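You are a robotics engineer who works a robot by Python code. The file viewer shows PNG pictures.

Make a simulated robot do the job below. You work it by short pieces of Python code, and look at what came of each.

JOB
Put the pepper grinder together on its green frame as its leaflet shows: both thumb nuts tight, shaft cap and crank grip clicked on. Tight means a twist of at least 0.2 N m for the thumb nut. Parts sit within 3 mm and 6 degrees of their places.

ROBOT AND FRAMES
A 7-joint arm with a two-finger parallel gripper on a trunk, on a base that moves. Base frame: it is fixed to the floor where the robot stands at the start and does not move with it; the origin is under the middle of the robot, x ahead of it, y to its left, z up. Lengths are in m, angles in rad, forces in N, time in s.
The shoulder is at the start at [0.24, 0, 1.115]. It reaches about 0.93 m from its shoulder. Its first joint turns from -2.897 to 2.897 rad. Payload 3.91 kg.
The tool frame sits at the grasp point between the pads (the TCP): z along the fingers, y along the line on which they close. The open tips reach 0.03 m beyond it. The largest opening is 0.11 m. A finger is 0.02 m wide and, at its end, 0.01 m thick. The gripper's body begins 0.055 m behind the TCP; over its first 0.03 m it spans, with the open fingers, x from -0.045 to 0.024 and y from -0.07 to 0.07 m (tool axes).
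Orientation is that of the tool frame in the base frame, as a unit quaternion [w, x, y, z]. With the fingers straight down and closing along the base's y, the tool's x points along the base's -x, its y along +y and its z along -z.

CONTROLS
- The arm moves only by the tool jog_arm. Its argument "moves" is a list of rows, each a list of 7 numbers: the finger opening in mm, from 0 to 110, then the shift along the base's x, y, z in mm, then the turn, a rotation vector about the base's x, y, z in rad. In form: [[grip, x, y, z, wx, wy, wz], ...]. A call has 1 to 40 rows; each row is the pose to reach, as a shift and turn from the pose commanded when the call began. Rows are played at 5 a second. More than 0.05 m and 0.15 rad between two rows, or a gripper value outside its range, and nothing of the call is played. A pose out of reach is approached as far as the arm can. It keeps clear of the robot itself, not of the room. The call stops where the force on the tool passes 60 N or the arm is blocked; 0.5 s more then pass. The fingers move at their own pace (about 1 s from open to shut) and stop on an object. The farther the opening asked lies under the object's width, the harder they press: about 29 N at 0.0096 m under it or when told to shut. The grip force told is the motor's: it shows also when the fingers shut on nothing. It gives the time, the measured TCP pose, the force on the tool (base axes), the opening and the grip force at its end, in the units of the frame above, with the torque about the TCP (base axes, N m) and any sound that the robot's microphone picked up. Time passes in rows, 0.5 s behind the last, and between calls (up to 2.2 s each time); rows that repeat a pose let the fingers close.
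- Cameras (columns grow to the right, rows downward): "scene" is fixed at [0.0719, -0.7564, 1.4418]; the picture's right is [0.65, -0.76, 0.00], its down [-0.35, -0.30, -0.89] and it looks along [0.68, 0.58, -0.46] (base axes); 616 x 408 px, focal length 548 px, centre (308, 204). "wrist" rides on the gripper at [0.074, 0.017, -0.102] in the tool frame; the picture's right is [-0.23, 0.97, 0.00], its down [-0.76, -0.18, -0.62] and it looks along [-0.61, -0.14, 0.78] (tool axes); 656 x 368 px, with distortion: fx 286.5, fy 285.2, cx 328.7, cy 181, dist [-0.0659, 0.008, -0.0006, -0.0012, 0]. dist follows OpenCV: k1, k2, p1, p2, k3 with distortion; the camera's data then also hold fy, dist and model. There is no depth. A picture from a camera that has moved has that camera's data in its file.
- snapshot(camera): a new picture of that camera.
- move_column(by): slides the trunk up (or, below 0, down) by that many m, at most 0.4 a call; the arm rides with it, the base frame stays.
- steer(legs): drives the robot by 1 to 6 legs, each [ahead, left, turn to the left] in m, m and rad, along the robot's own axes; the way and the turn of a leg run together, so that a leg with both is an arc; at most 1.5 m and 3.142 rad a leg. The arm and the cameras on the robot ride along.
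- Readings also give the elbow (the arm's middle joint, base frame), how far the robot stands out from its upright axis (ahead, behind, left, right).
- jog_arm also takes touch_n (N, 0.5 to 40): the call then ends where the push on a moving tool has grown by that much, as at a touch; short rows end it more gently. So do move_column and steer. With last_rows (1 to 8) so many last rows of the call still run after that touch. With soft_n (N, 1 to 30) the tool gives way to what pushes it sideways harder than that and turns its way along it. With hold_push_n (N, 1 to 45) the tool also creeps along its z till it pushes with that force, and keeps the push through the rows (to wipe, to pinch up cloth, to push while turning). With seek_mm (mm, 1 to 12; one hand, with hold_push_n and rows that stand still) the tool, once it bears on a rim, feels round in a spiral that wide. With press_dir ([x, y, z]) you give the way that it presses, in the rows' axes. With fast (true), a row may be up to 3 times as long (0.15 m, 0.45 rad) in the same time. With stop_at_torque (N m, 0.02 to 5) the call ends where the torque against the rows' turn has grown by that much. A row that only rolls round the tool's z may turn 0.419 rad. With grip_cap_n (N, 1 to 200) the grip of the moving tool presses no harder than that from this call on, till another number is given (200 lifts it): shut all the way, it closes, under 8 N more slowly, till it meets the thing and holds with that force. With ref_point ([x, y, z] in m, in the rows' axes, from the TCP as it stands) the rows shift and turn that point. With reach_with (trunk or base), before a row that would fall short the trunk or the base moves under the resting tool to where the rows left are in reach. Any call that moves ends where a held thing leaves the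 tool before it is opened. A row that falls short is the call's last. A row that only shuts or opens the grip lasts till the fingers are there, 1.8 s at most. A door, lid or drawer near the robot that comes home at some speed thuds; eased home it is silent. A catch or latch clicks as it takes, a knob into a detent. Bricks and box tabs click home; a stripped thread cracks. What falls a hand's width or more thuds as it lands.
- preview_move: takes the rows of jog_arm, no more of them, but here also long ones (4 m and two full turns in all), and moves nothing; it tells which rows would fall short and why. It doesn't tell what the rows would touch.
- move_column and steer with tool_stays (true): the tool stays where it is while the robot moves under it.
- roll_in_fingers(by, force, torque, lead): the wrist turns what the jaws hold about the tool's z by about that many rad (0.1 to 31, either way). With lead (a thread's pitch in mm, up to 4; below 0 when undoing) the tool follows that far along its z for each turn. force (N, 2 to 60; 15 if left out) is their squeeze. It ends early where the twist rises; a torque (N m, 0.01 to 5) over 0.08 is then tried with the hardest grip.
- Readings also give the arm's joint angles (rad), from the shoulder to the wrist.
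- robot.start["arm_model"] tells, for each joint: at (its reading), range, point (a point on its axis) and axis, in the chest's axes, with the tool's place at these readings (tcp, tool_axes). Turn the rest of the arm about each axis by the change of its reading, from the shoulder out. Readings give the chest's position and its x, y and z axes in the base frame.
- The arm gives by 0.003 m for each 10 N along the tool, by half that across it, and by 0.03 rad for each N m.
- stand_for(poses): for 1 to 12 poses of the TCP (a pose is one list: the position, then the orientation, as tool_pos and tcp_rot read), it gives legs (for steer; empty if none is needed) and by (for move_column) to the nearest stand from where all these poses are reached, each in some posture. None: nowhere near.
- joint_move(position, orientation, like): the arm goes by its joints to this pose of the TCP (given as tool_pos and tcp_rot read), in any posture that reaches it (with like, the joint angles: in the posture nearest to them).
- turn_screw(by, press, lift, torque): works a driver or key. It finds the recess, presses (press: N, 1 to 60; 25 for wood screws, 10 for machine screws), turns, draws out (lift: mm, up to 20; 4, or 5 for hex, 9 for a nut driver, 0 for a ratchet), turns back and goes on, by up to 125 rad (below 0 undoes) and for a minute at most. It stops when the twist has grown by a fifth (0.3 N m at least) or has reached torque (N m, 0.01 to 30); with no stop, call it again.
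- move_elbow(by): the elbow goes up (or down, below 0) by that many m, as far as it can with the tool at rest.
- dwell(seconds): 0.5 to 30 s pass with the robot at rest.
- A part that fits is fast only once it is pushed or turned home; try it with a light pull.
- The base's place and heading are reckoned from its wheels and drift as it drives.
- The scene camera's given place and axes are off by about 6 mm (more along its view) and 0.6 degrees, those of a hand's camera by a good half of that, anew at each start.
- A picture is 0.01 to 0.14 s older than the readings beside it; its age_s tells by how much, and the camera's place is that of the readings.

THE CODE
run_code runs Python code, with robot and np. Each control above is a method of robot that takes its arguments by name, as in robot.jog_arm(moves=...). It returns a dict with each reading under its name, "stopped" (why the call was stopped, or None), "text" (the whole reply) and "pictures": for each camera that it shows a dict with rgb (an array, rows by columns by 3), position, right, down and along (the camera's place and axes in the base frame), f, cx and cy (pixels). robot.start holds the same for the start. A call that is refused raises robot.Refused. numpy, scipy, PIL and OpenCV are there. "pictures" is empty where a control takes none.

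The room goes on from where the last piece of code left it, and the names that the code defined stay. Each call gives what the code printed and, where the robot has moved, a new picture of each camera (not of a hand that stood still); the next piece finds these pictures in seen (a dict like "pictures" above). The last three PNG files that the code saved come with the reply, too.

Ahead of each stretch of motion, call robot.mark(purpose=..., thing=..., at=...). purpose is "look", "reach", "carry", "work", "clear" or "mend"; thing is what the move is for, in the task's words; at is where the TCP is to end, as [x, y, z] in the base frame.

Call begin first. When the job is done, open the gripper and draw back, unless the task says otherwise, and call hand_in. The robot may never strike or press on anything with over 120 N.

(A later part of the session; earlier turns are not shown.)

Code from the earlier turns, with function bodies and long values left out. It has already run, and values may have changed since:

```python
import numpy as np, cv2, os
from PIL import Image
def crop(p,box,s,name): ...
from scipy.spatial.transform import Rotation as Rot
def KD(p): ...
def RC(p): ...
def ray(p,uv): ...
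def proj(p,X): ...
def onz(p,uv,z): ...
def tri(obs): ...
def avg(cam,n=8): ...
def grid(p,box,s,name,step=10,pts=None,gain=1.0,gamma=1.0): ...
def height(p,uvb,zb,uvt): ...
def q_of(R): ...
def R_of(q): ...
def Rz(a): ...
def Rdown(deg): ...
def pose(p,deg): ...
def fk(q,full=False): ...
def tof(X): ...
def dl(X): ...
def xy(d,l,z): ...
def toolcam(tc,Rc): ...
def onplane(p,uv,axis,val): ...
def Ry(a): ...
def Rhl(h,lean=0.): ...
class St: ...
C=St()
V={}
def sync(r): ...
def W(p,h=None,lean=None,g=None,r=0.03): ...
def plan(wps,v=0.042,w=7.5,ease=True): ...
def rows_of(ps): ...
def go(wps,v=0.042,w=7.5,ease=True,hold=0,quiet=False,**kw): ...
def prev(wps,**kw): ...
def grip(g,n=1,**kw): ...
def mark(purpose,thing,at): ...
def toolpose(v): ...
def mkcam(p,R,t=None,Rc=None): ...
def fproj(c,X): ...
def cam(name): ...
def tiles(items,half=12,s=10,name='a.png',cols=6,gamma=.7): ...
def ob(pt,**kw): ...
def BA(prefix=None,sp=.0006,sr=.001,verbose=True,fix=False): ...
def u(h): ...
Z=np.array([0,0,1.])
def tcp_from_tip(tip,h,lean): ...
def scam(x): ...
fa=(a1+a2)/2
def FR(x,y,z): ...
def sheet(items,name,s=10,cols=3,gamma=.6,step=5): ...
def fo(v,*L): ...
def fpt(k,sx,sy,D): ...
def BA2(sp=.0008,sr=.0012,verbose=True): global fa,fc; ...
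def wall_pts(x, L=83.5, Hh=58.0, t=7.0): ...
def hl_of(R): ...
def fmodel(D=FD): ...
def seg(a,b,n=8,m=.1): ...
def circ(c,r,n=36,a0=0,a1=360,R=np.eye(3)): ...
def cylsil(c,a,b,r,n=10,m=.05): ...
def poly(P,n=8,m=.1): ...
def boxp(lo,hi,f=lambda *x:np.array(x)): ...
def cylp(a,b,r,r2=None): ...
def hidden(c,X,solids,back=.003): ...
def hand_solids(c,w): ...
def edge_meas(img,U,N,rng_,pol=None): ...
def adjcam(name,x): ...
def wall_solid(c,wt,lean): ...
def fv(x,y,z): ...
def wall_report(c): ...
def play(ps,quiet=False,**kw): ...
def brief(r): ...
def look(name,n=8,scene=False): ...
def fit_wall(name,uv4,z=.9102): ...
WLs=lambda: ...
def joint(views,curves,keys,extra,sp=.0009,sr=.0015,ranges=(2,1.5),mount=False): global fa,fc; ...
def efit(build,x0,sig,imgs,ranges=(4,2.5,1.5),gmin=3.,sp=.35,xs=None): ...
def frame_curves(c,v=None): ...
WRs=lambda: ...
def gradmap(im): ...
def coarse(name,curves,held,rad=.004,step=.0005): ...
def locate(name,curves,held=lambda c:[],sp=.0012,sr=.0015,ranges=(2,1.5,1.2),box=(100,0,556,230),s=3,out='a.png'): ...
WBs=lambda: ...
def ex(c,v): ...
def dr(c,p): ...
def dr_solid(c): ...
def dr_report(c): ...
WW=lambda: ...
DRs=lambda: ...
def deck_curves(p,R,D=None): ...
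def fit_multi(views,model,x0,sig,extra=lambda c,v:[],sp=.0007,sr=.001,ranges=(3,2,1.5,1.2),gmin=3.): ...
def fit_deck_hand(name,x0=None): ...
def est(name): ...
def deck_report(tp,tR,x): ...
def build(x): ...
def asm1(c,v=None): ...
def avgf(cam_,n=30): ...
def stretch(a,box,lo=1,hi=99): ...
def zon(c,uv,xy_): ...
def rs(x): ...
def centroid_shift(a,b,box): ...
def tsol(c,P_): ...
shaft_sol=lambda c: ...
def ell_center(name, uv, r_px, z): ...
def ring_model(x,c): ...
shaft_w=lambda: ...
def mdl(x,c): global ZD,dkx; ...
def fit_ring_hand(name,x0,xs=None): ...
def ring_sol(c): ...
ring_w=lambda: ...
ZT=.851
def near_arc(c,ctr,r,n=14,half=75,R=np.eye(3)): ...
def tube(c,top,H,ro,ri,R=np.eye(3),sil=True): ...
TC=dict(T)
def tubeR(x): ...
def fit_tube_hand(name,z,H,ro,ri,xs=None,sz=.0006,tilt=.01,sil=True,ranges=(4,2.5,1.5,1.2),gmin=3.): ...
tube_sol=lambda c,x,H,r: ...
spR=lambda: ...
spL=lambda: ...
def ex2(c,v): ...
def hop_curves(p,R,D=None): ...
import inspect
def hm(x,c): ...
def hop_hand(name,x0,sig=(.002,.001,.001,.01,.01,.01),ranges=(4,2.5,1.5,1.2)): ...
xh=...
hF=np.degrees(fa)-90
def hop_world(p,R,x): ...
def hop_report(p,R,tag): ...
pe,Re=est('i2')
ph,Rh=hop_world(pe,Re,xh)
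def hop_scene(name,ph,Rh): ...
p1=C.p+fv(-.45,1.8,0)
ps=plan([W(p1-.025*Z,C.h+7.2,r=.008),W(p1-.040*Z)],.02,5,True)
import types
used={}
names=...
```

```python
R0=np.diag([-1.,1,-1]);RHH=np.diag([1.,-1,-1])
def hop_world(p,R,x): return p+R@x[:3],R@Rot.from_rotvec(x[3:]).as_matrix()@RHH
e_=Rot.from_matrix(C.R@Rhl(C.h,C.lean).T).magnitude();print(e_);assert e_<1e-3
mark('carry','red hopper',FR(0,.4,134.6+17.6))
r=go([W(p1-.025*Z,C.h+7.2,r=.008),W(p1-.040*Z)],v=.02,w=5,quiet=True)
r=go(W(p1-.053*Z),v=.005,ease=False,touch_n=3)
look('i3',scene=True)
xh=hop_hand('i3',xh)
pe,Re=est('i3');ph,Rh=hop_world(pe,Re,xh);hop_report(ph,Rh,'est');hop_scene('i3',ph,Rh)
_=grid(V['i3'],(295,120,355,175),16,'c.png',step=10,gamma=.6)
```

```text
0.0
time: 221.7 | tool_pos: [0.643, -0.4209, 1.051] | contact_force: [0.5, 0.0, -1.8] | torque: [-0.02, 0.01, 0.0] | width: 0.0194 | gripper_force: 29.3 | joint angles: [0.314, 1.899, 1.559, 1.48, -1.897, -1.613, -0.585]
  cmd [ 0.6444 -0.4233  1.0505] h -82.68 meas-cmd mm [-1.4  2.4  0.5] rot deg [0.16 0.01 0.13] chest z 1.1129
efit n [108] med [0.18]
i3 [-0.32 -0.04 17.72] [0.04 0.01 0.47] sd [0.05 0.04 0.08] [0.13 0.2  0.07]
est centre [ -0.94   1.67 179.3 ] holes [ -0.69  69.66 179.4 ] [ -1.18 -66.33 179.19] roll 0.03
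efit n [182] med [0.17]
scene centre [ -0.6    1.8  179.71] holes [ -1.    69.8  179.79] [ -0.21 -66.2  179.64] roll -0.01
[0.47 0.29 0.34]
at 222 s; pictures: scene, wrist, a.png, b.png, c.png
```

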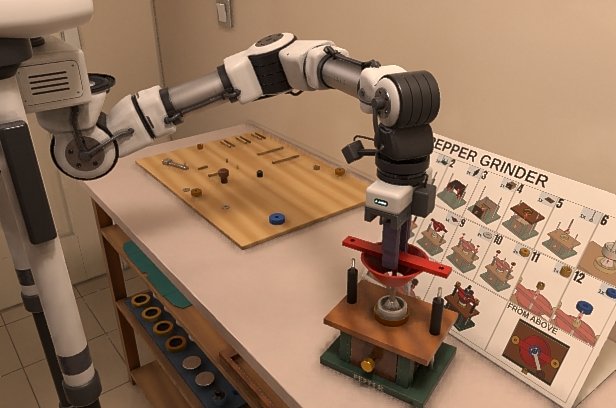

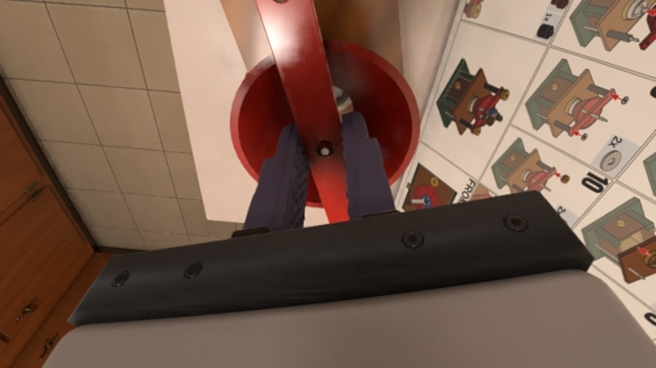

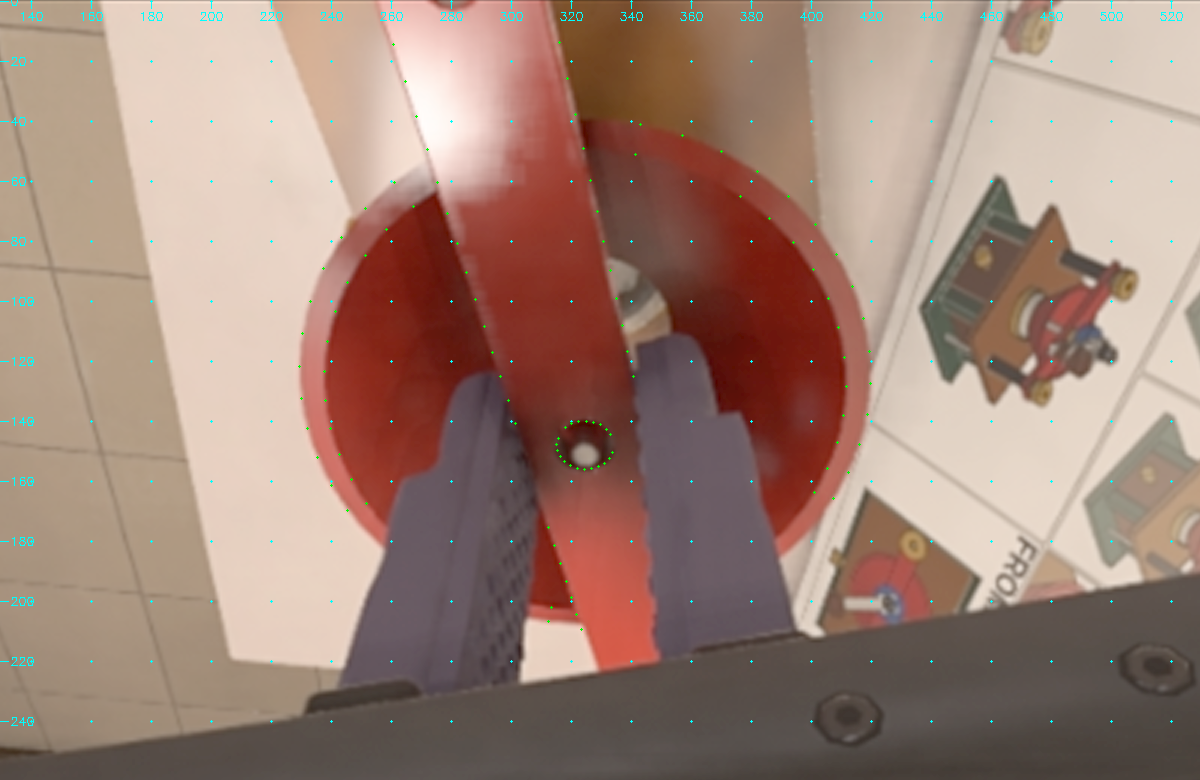

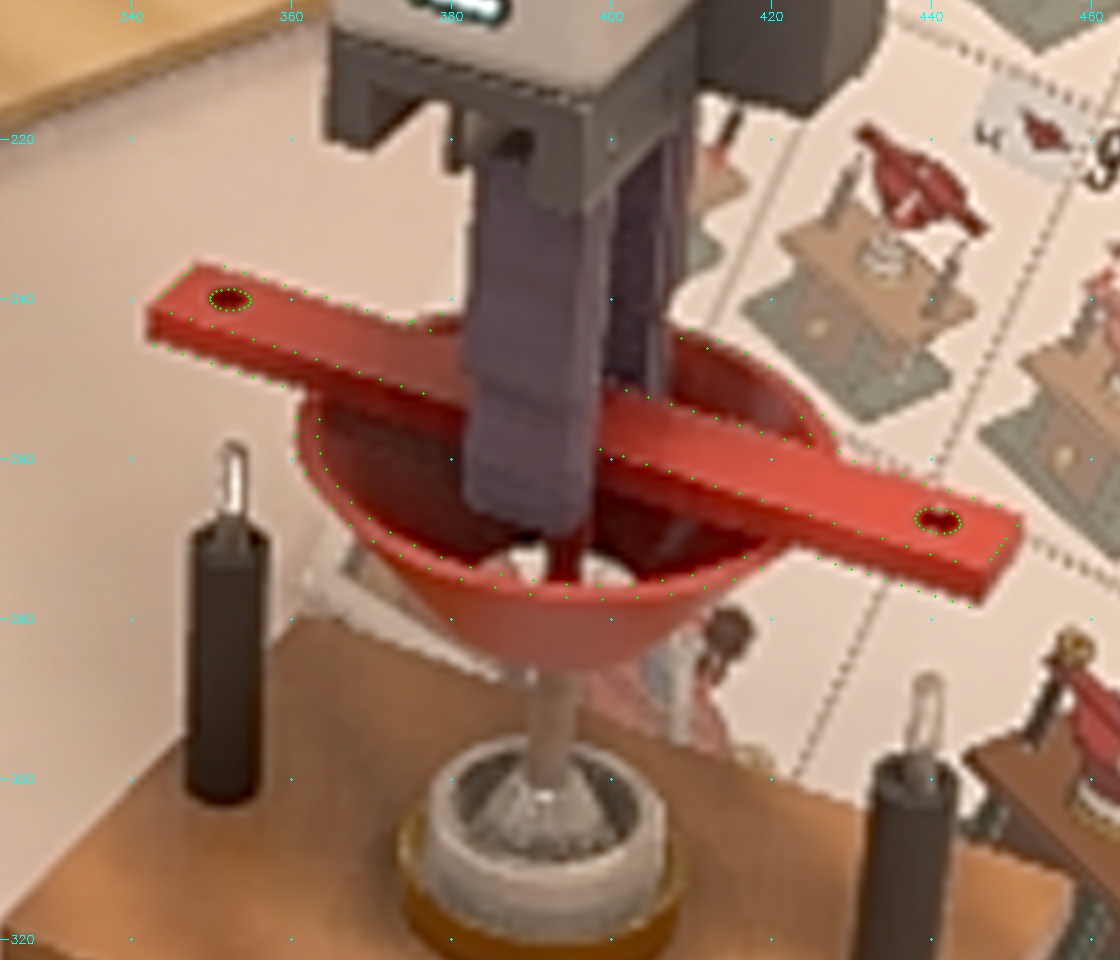

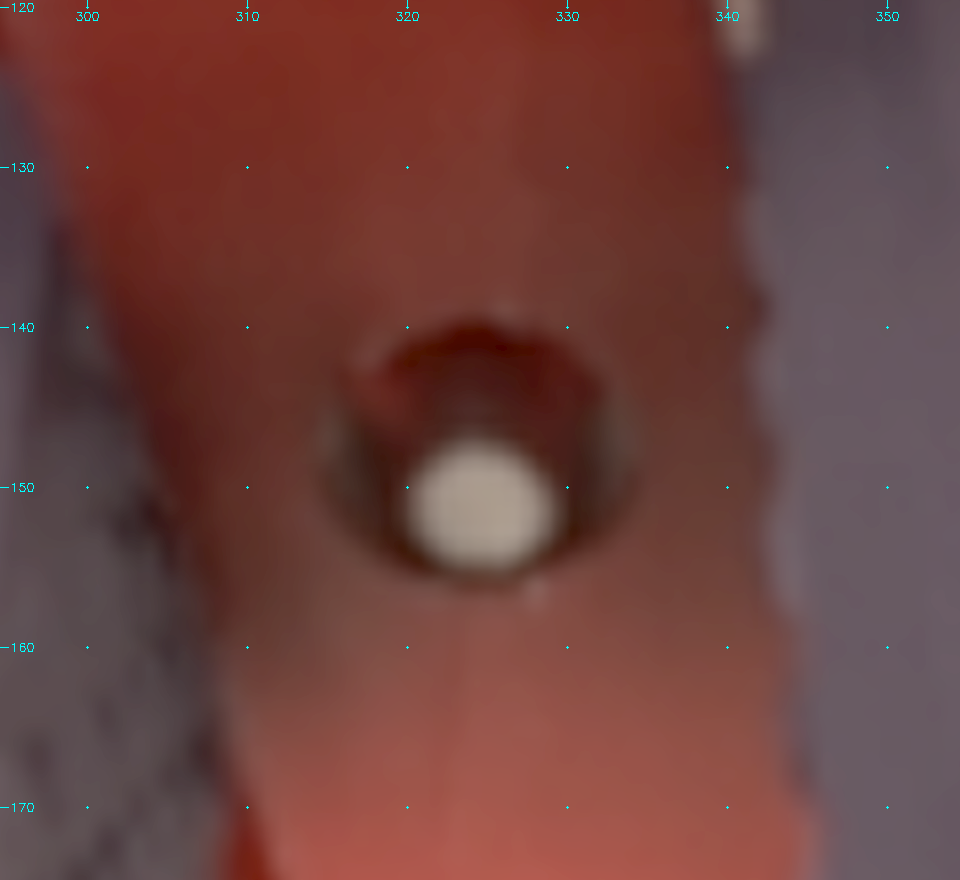

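```python
for dz in (0,1,2,3):
    X=onz(TC,[324.6,151.3],xh[2]-dz*1e-3); d=X-xh[:3]; print(dz,(d*1e3).round(2),(Rz(fa).T@Re@d*1e3).round(2))
c=cam('i3_s')
P=[FR(0,s*68,z) for s in(1,-1) for z in(148.4,140,126.6)]+[ph+Rh@np.array([s*.068,0,-z*1e-3]) for s in(1,-1) for z in(0,179.5-148.4)]
print(fproj(c,np.array(P)).round(2))
a=grid(c,(340,232,366,282),16,None,step=10,gamma=.7,pts=fproj(c,np.array(P)));b=grid(c,(426,262,452,312),16,None,step=10,gamma=.7,pts=fproj(c,np.array(P)))
Image.fromarray(np.hstack([a,b])).save('a.png')
```

```text
0 [-1.83 -0.45 -0.  ] [-0.44 -1.83 -0.  ]
1 [-1.21 -0.29 -1.  ] [-0.28 -1.21  1.  ]
2 [-0.59 -0.13 -2.  ] [-0.13 -0.59  2.  ]
3 [ 0.03  0.03 -3.  ] [0.03 0.03 3.  ]
[[353.1  258.07]
 [352.94 262.79]
 [352.69 270.23]
 [439.76 287.01]
 [439.15 292.  ]
 [438.18 299.86]
 [352.49 240.15]
 [351.87 258.01]
 [440.56 268.31]
 [438.23 287.23]]
at 222 s; pictures: a.png
```

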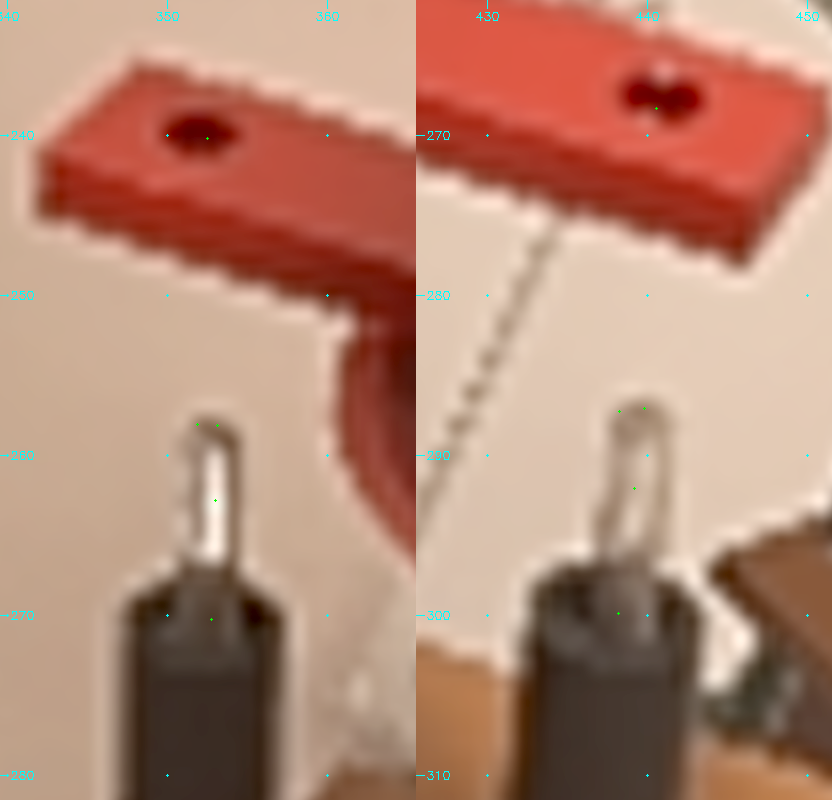

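```python
p2=C.p+fv(.3,-1.4,0)
r=go([W(p2-.003*Z,r=0),W(p2-.048*Z)],v=.005,ease=False,touch_n=4)
look('i4',scene=True)
xh=hop_hand('i4',xh)
pe,Re=est('i4');ph,Rh=hop_world(pe,Re,xh);hop_report(ph,Rh,'est');hop_scene('i4',ph,Rh)
```

```text
time: 224.5 | tool_pos: [0.645, -0.4229, 1.0062] | contact_force: [0.4, 0.3, -0.8] | torque: [-0.03, -0.03, -0.04] | width: 0.0194 | gripper_force: 29.0 | joint angles: [0.311, 1.838, 1.604, 1.52, -1.838, -1.552, -0.604] | stopped in row 10: the force on the tool changed by as much as was asked; the commanded pose now lies on the row's line, as far along as the tool got
  cmd [ 0.6449 -0.4246  1.0057] h -82.68 meas-cmd mm [0.1 1.7 0.5] rot deg [0.   0.   0.13] chest z 1.1146
efit n [99] med [0.13]
i4 [-0.22 -0.17 17.72] [-0.29 -0.12  0.47] sd [0.05 0.05 0.09] [0.14 0.21 0.08]
est centre [  0.2    0.54 134.8 ] holes [  0.42  68.54 134.67] [ -0.03 -67.46 134.94] roll -0.28
efit n [183] med [0.18]
scene centre [ -0.43   0.73 134.85] holes [ -0.53  68.73 134.81] [ -0.32 -67.27 134.89] roll -0.25
[0.46 0.29 0.37]
at 224 s; pictures: scene, wrist, a.png, b.png
```

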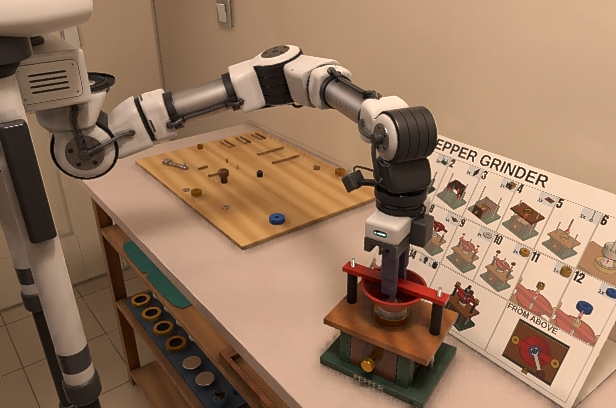

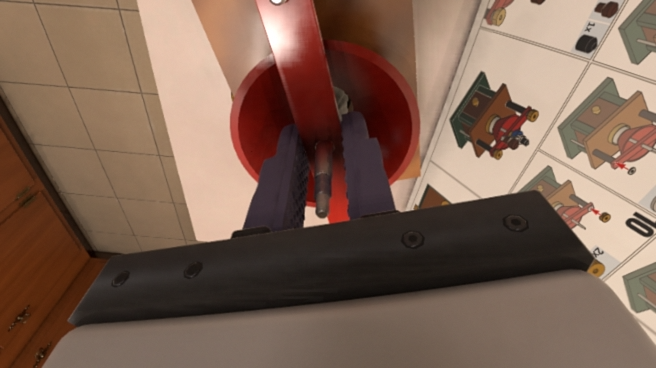

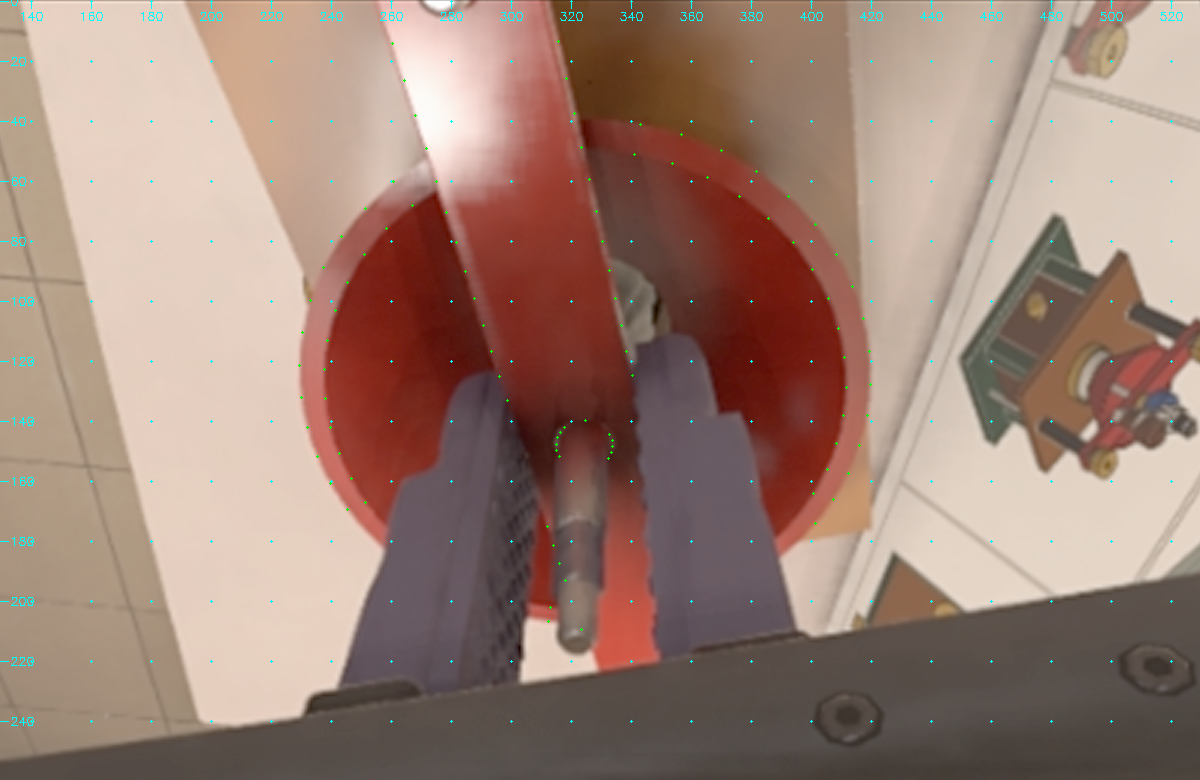

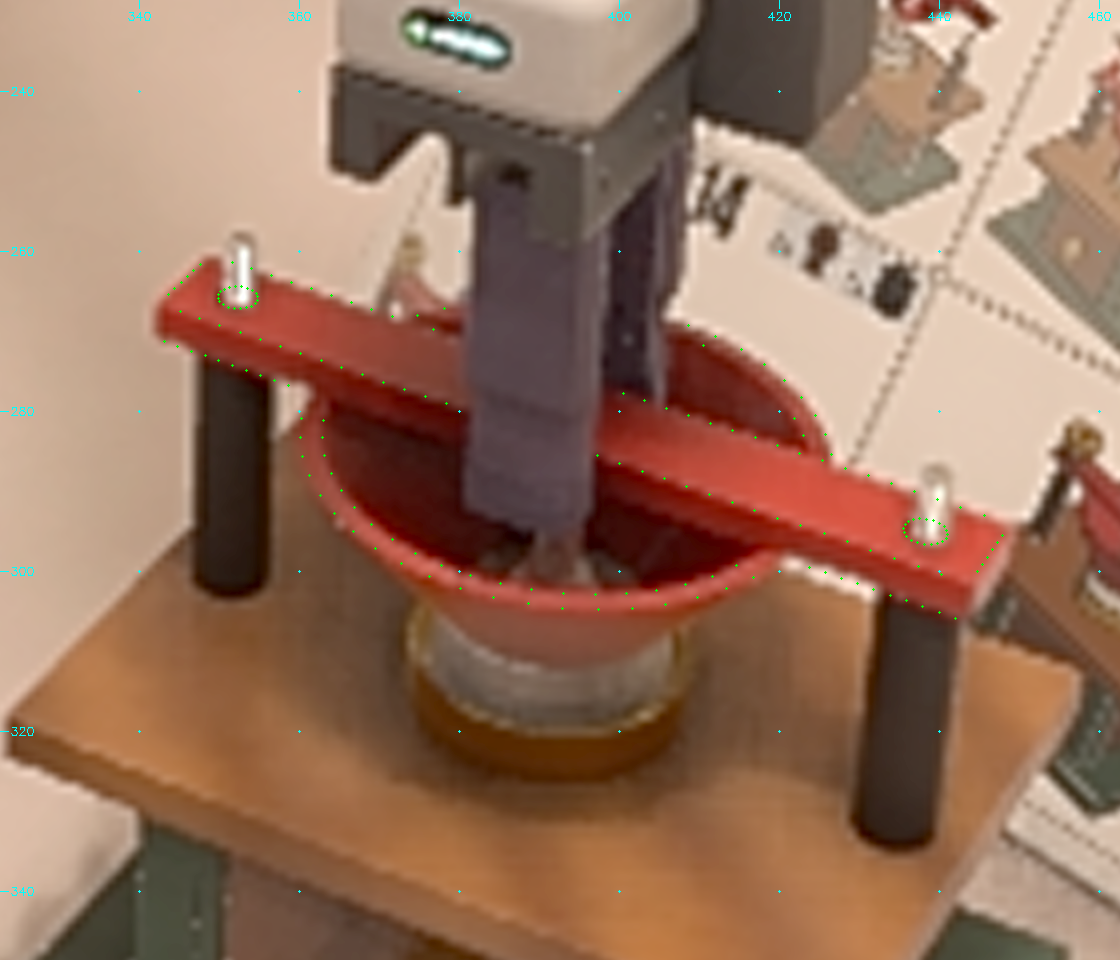

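```python
ZB=134.7
mark('clear','red hopper',FR(0,0,235))
r=grip(29,1,quiet=True)
w2=np.array([0.8172,0.146,0.8533]);w1=np.array([0.8183,0.2944,0.8534])
p0=C.p.copy()
Hv=np.array([w2[0],w2[1]-.003,.908])
r=go([W(p0+.055*Z,g=32,r=0)],v=.03,ease=True,quiet=True) if False else None
mark('reach','washer',[w2[0],w2[1],.8816])
r=go([W(p0+.105*Z,g=32,r=.025),W([.76,-.1,1.08],-92,r=.12),W(Hv+.04*Z,-100,r=.04),W(Hv,-100)])
look('j0',scene=True)
U=fproj(cam('j0'),w2[None])[0];print(U)
_=grid(V['j0'],(int(U[0])-35,int(U[1])-30,int(U[0])+35,int(U[1])+30),14,'a.png',step=10,gamma=.8)
_=grid(V['j0_s'],(310,230,470,400),6,'b.png',step=20,gamma=.7)
```

```text
time: 229.7 | tool_pos: [0.8174, 0.1467, 0.909] | contact_force: [0.6, 0.3, -0.1] | torque: [0.01, 0.02, -0.01] | width: 0.0318 | gripper_force: 0.0 | joint angles: [-1.517, 1.491, 1.559, 2.423, -1.524, -1.637, 0.62]
  cmd [0.8172 0.143  0.908 ] h -100.0 meas-cmd mm [0.2 3.7 1. ] rot deg [-0.03 -0.32 -0.07] chest z 1.119
[326.3895 115.5843]
at 230 s; pictures: scene, wrist, a.png, b.png
```

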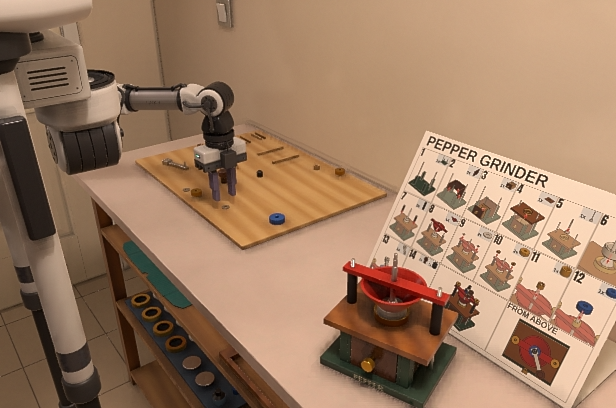

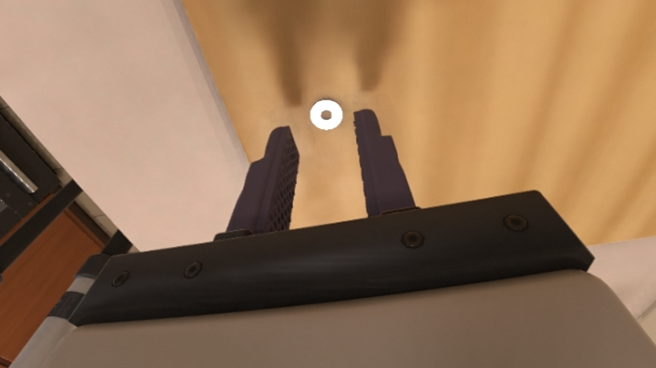

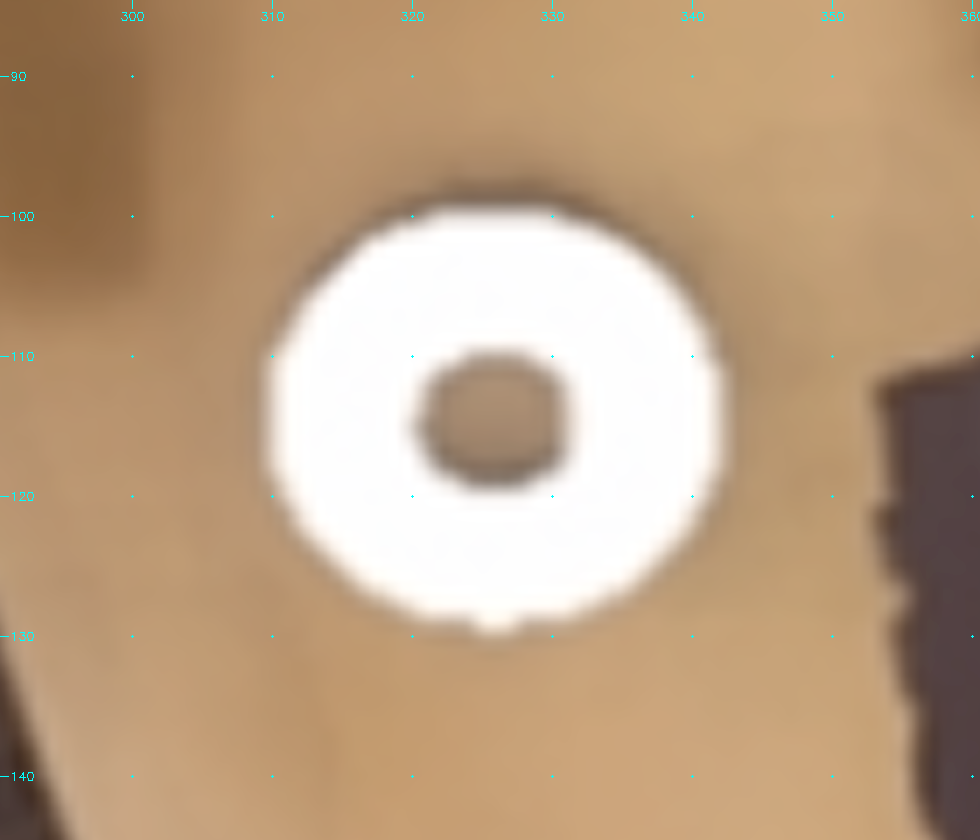

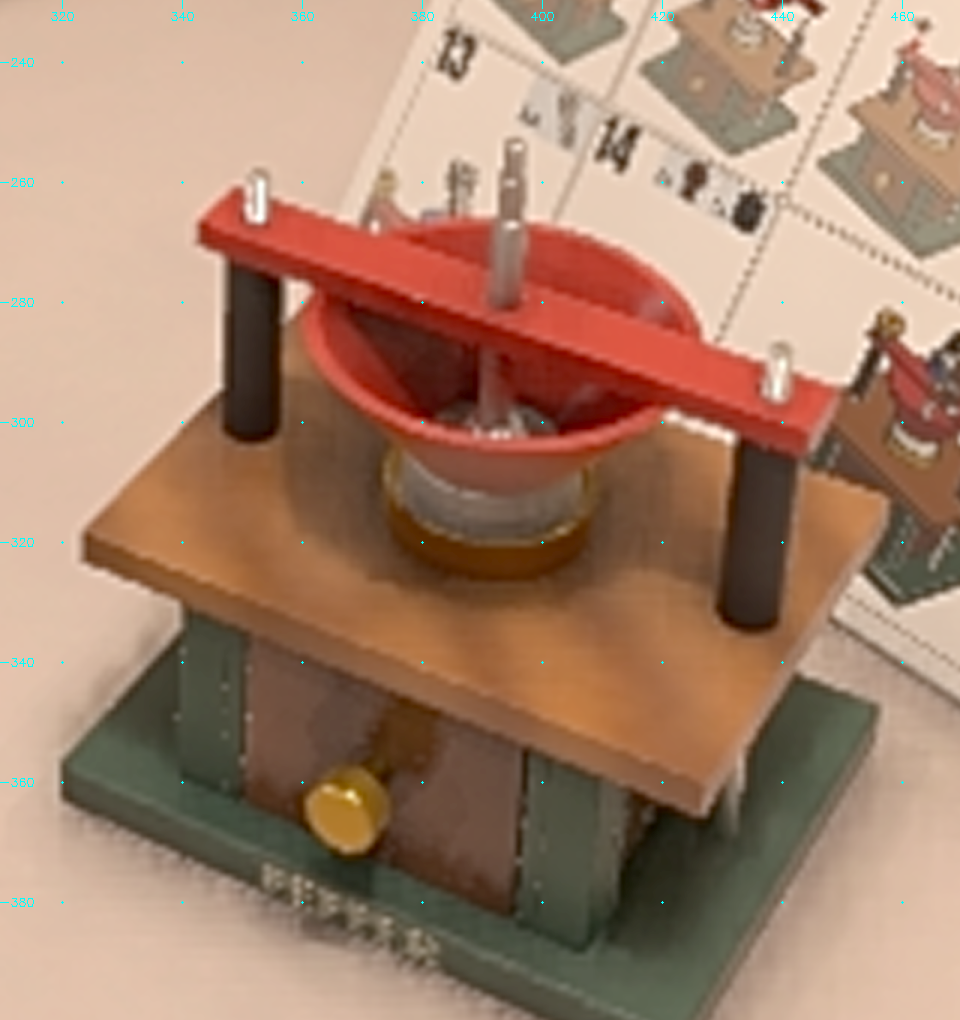

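```python
c=cam('j0');X=onz(c,[326.2,114.4],.8533);print(X,c['tp'],est('j0')[0])
print('dia',np.linalg.norm(onz(c,[309.9,114.4],.8533)-onz(c,[342.4,114.4],.8533)),np.linalg.norm(onz(c,[320.6,114.4],.8533)-onz(c,[331.4,114.4],.8533)))
G=np.array([X[0],X[1],ZT+.0302]);Gc=C.p+(G-c['tp']);print(G,Gc,ZT)
r=go(W(Gc+.004*Z,g=28),v=.02,quiet=True)
r=go(W(Gc-.003*Z),v=.002,ease=False,touch_n=2.5)
look('j1')
def fit_ring_hand(name,x0,ro,ri,sig=(.002,.002,.001),sr=.0005,H=0,ranges=(4,2.5,1.5,1.2),out='a.png',box=(280,120,370,200)):
    def build(x):
        cur=[circ(x[:3],x[3],48),circ(x[:3],x[4],24)];return [(TC,cur,hand_solids(TC,V[name]['width']))]
    x,sd,o=efit(build,list(x0)+[ro,ri],list(sig)+[sr,.0005],[V[name]['rgb']],ranges)
    print(name,(x*1e3).round(2),'sd',(sd*1e3).round(2));grid(V[name],box,10,out,step=10,gamma=.8,pts=o[0]);return x
xw=fit_ring_hand('j1',[0,0,.028],.0098,.0034)
```

```text
[0.8174 0.1467 0.8533] [0.8167 0.147  0.9083] [0.8169 0.1465 0.9082]
dia 0.019194905953965256 0.006377557477386726
[0.8174 0.1467 0.8812] [0.8179 0.1427 0.8809] 0.851
time: 232.4 | tool_pos: [0.8157, 0.1455, 0.8824] | contact_force: [0.3, 0.3, -1.0] | torque: [0.04, 0.01, -0.01] | width: 0.0277 | gripper_force: 0.0 | joint angles: [-1.518, 1.456, 1.637, 2.417, -1.443, -1.611, 0.625] | stopped in row 4: the force on the tool changed by as much as was asked; the commanded pose now lies on the row's line, as far along as the tool got
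  cmd [0.8179 0.1427 0.8812] h -100.0 meas-cmd mm [-2.2  2.8  1.2] rot deg [ 0.06 -0.25 -0.07] chest z 1.119
efit n [72] med [0.09]
j1 [ 0.29 -0.06 28.12  9.58  3.2 ] sd [0.53 0.14 0.95 0.08 0.05]
at 232 s; pictures: scene, wrist, a.png
```

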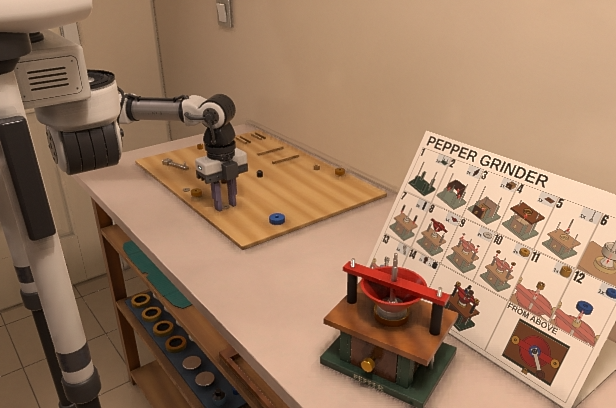

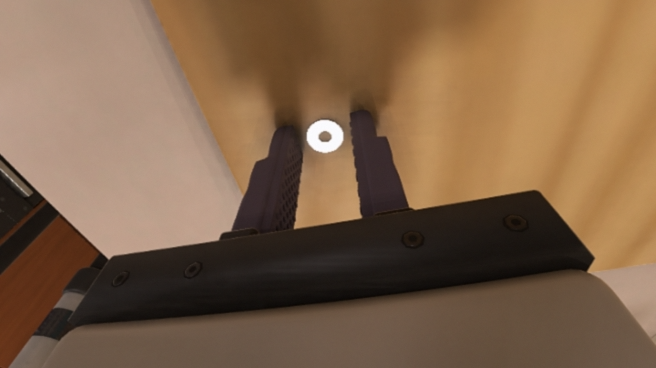

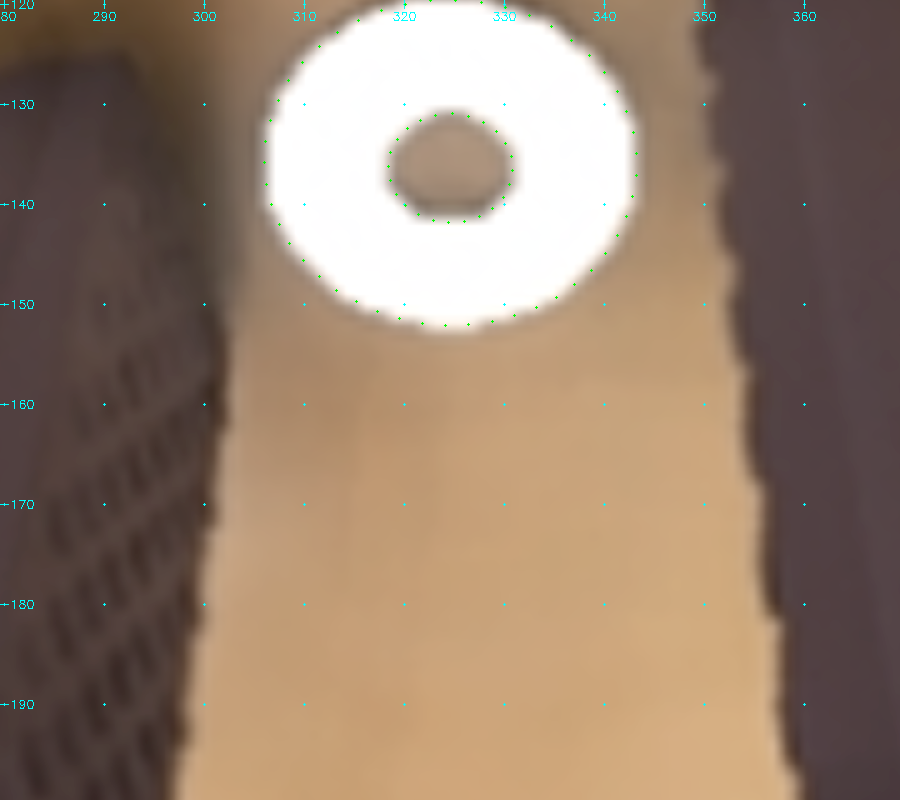

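```python
mark('reach','washer',G)
r=play([(C.p,C.R,28,C.h,C.lean)]*3+[(C.p,C.R,0,C.h,C.lean)]*2,hold_push_n=2,grip_cap_n=12)
look('j2')
xw=fit_ring_hand('j2',xw[:3],.0096,.0032,box=(280,100,370,180))
```

```text
time: 234.8 | tool_pos: [0.8155, 0.1455, 0.8823] | contact_force: [0.5, -0.2, 1.3] | mean force: [0.13, 0.31, 2.1] | torque: [-0.03, 0.01, -0.01] | width: 0.017 | gripper_force: 11.3 | joint angles: [-1.518, 1.456, 1.637, 2.416, -1.445, -1.613, 0.627]
  cmd [0.8179 0.1427 0.8812] h -100.0 meas-cmd mm [-2.4  2.8  1.1] rot deg [ 0.    0.   -0.14] chest z 1.1191
efit n [51] med [0.08]
j2 [-1.48  0.04 27.88  9.58  3.21] sd [0.54 0.14 0.95 0.08 0.05]
at 235 s; pictures: scene, wrist, a.png
```

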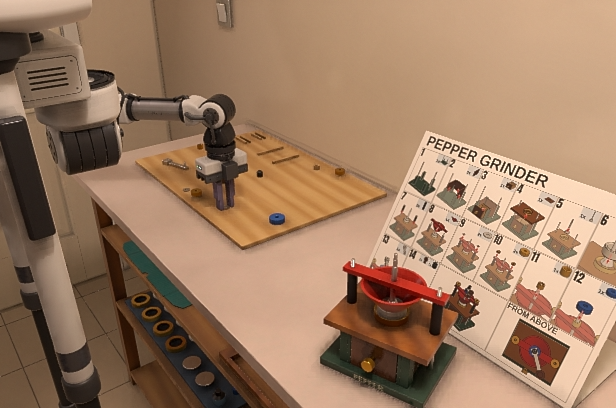

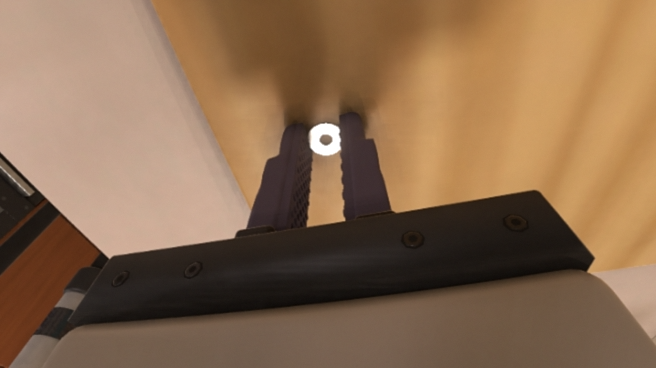

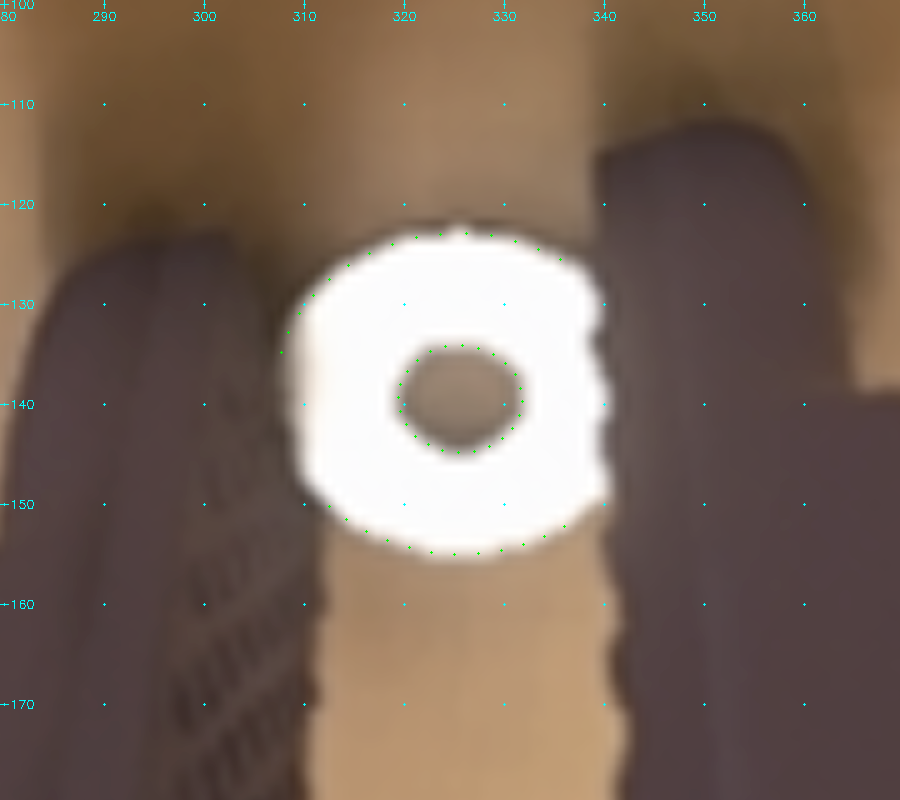

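```python
mark('carry','washer',FR(0,-68,ZB+30.5))
p0=C.p.copy()
r=go(W(p0+.02*Z),v=.012,quiet=True)
look('j3');xw=fit_ring_hand('j3',xw[:3],.0096,.0032,box=(280,100,370,180))
print(r['width'],r['stopped'])
if r['width']>.0155 and abs(xw[2]-.028)<.002 and not r['stopped']:
    Rt=Rhl(hF);off=Rt@np.r_[xw[:2],0]
    Tg=FR(0,-68,186)-off-np.array([-.0005,.002,0])
    r=go([W(p0+.08*Z,r=.05),W([.73,-.15,1.09],-92,r=.12),W(Tg+.058*Z,hF,r=.025),W(Tg,hF)])
    look('j4',scene=True)
    xw=fit_ring_hand('j4',xw[:3],.0096,.0032,box=(280,100,370,180))
    _=grid(V['j4'],(200,20,460,220),4,'b.png',step=20,gamma=.7)
    _=grid(V['j4_s'],(400,240,480,320),10,'c.png',step=20,gamma=.7)
```

```text
efit n [51] med [0.08]
j3 [-1.51  0.03 27.89  9.55  3.26] sd [0.54 0.14 0.95 0.08 0.05]
0.017 None
time: 240.9 | tool_pos: [0.6522, -0.4892, 1.0391] | contact_force: [0.2, -0.4, -0.1] | torque: [0.01, 0.02, 0.01] | width: 0.0171 | gripper_force: 11.3 | joint angles: [0.51, 1.841, 1.63, 1.161, -1.84, -1.627, -0.442]
  cmd [ 0.6532 -0.4909  1.0392] h -82.88 meas-cmd mm [-1.   1.7 -0.1] rot deg [ 0.1  -0.24 -0.23] chest z 1.1207
efit n [53] med [0.28]
j4 [-1.2   0.38 27.98  9.56  2.85] sd [0.54 0.15 0.95 0.09 0.06]
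at 241 s; pictures: scene, wrist, a.png, b.png, c.png
```

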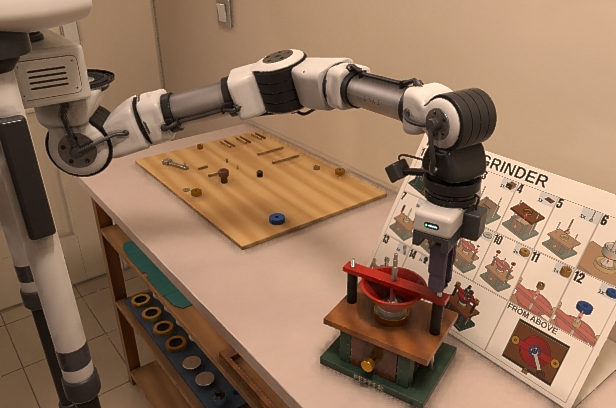

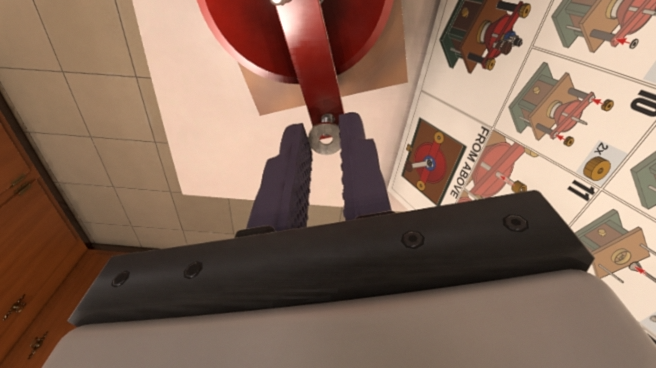

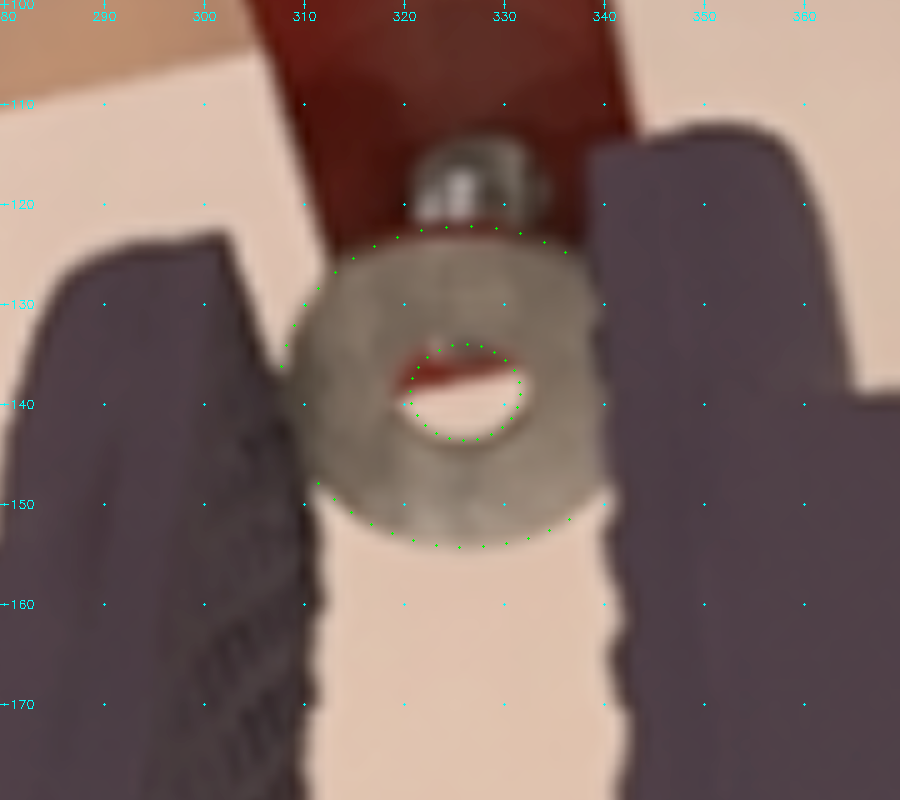

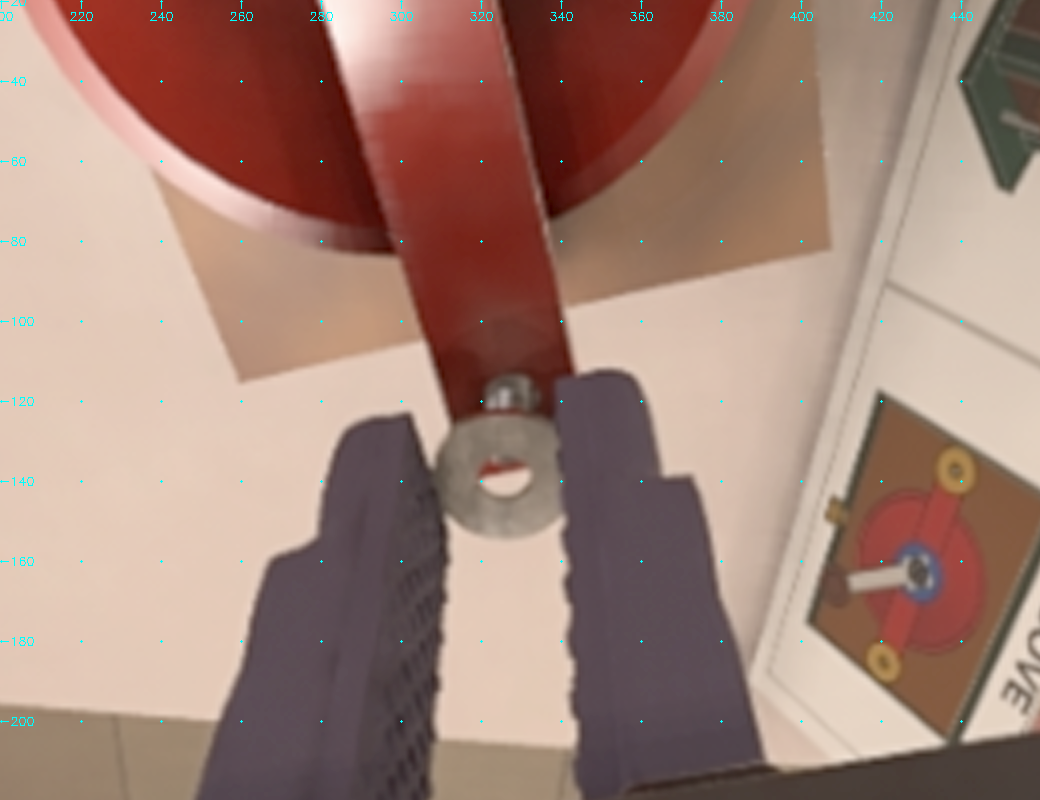

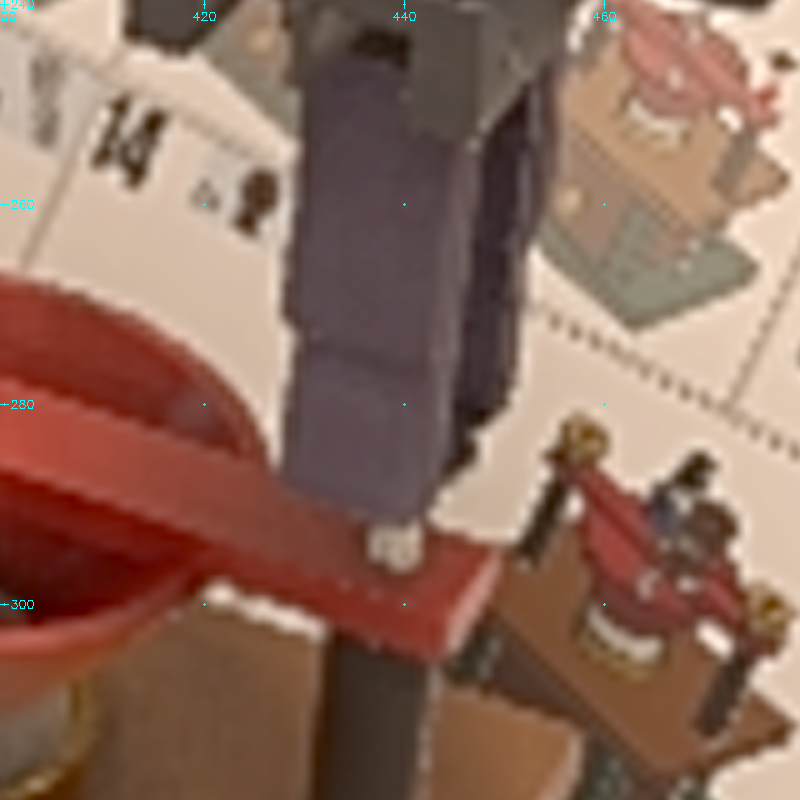

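```python
hpx=np.array([0.,0.3,ZB,0.])
def cone_sol(p):
    return cylp(p-.0415*Z,p-.0085*Z,.017,.047)
def asm2(c,v=None,hx=None):
    hx=hpx if hx is None else hx
    cur,sol=asm1(c);p=FR(*hx[:3]);R=Rz(fa+np.pi/2+hx[3]);c2,s2=hop_curves(p,R)
    c2=c2[:4]+c2[7:]
    sp=[cylp(FR(0,s*68,70.6),FR(0,s*68,126.6),.0085) for s in(1,-1)]+[cylp(FR(0,s*68,126.6),FR(0,s*68,149),.0035) for s in(1,-1)]
    return cur+c2,sol+s2+[cone_sol(p)]+sp+shaft_w()
wsol=lambda c,x:[tsol(c,cylp(x[:3],x[:3]+np.array([0,0,.002]),.0105))]
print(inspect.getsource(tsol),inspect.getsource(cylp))
xx,sd,oo=fit_multi(['j4'],lambda x,c:asm2(c,hx=x),hpx,[.4,.4,.3,.005],extra=lambda c,v:wsol(c,xw),sp=.0012,sr=.0015)
print(xx,sd)
c=cam('j4');print(tof(c['tp']),tof(est('j4')[0]))
wc=c['tp']+c['tR']@np.array([-1.5,.05,27.9])*1e-3;print('washer',tof(wc))
P=np.vstack([oo[0],fproj(c,circ(FR(0,-68,134.7),.003,12)[0]),fproj(c,circ(FR(0,-68,145),.003,12)[0])])
_=grid(V['j4'],(200,0,460,200),4,'a.png',step=20,gamma=.7,pts=P)
_=grid(V['j4'],(300,100,355,160),14,'b.png',step=10,gamma=.5,pts=P)
```

```text
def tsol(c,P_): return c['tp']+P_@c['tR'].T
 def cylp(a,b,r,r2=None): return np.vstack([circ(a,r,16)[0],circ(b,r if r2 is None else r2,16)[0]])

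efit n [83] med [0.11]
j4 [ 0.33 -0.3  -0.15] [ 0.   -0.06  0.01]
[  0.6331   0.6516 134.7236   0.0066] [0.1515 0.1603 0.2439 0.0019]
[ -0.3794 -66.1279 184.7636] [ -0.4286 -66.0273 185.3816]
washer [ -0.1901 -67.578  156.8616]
at 241 s; pictures: a.png, b.png
```

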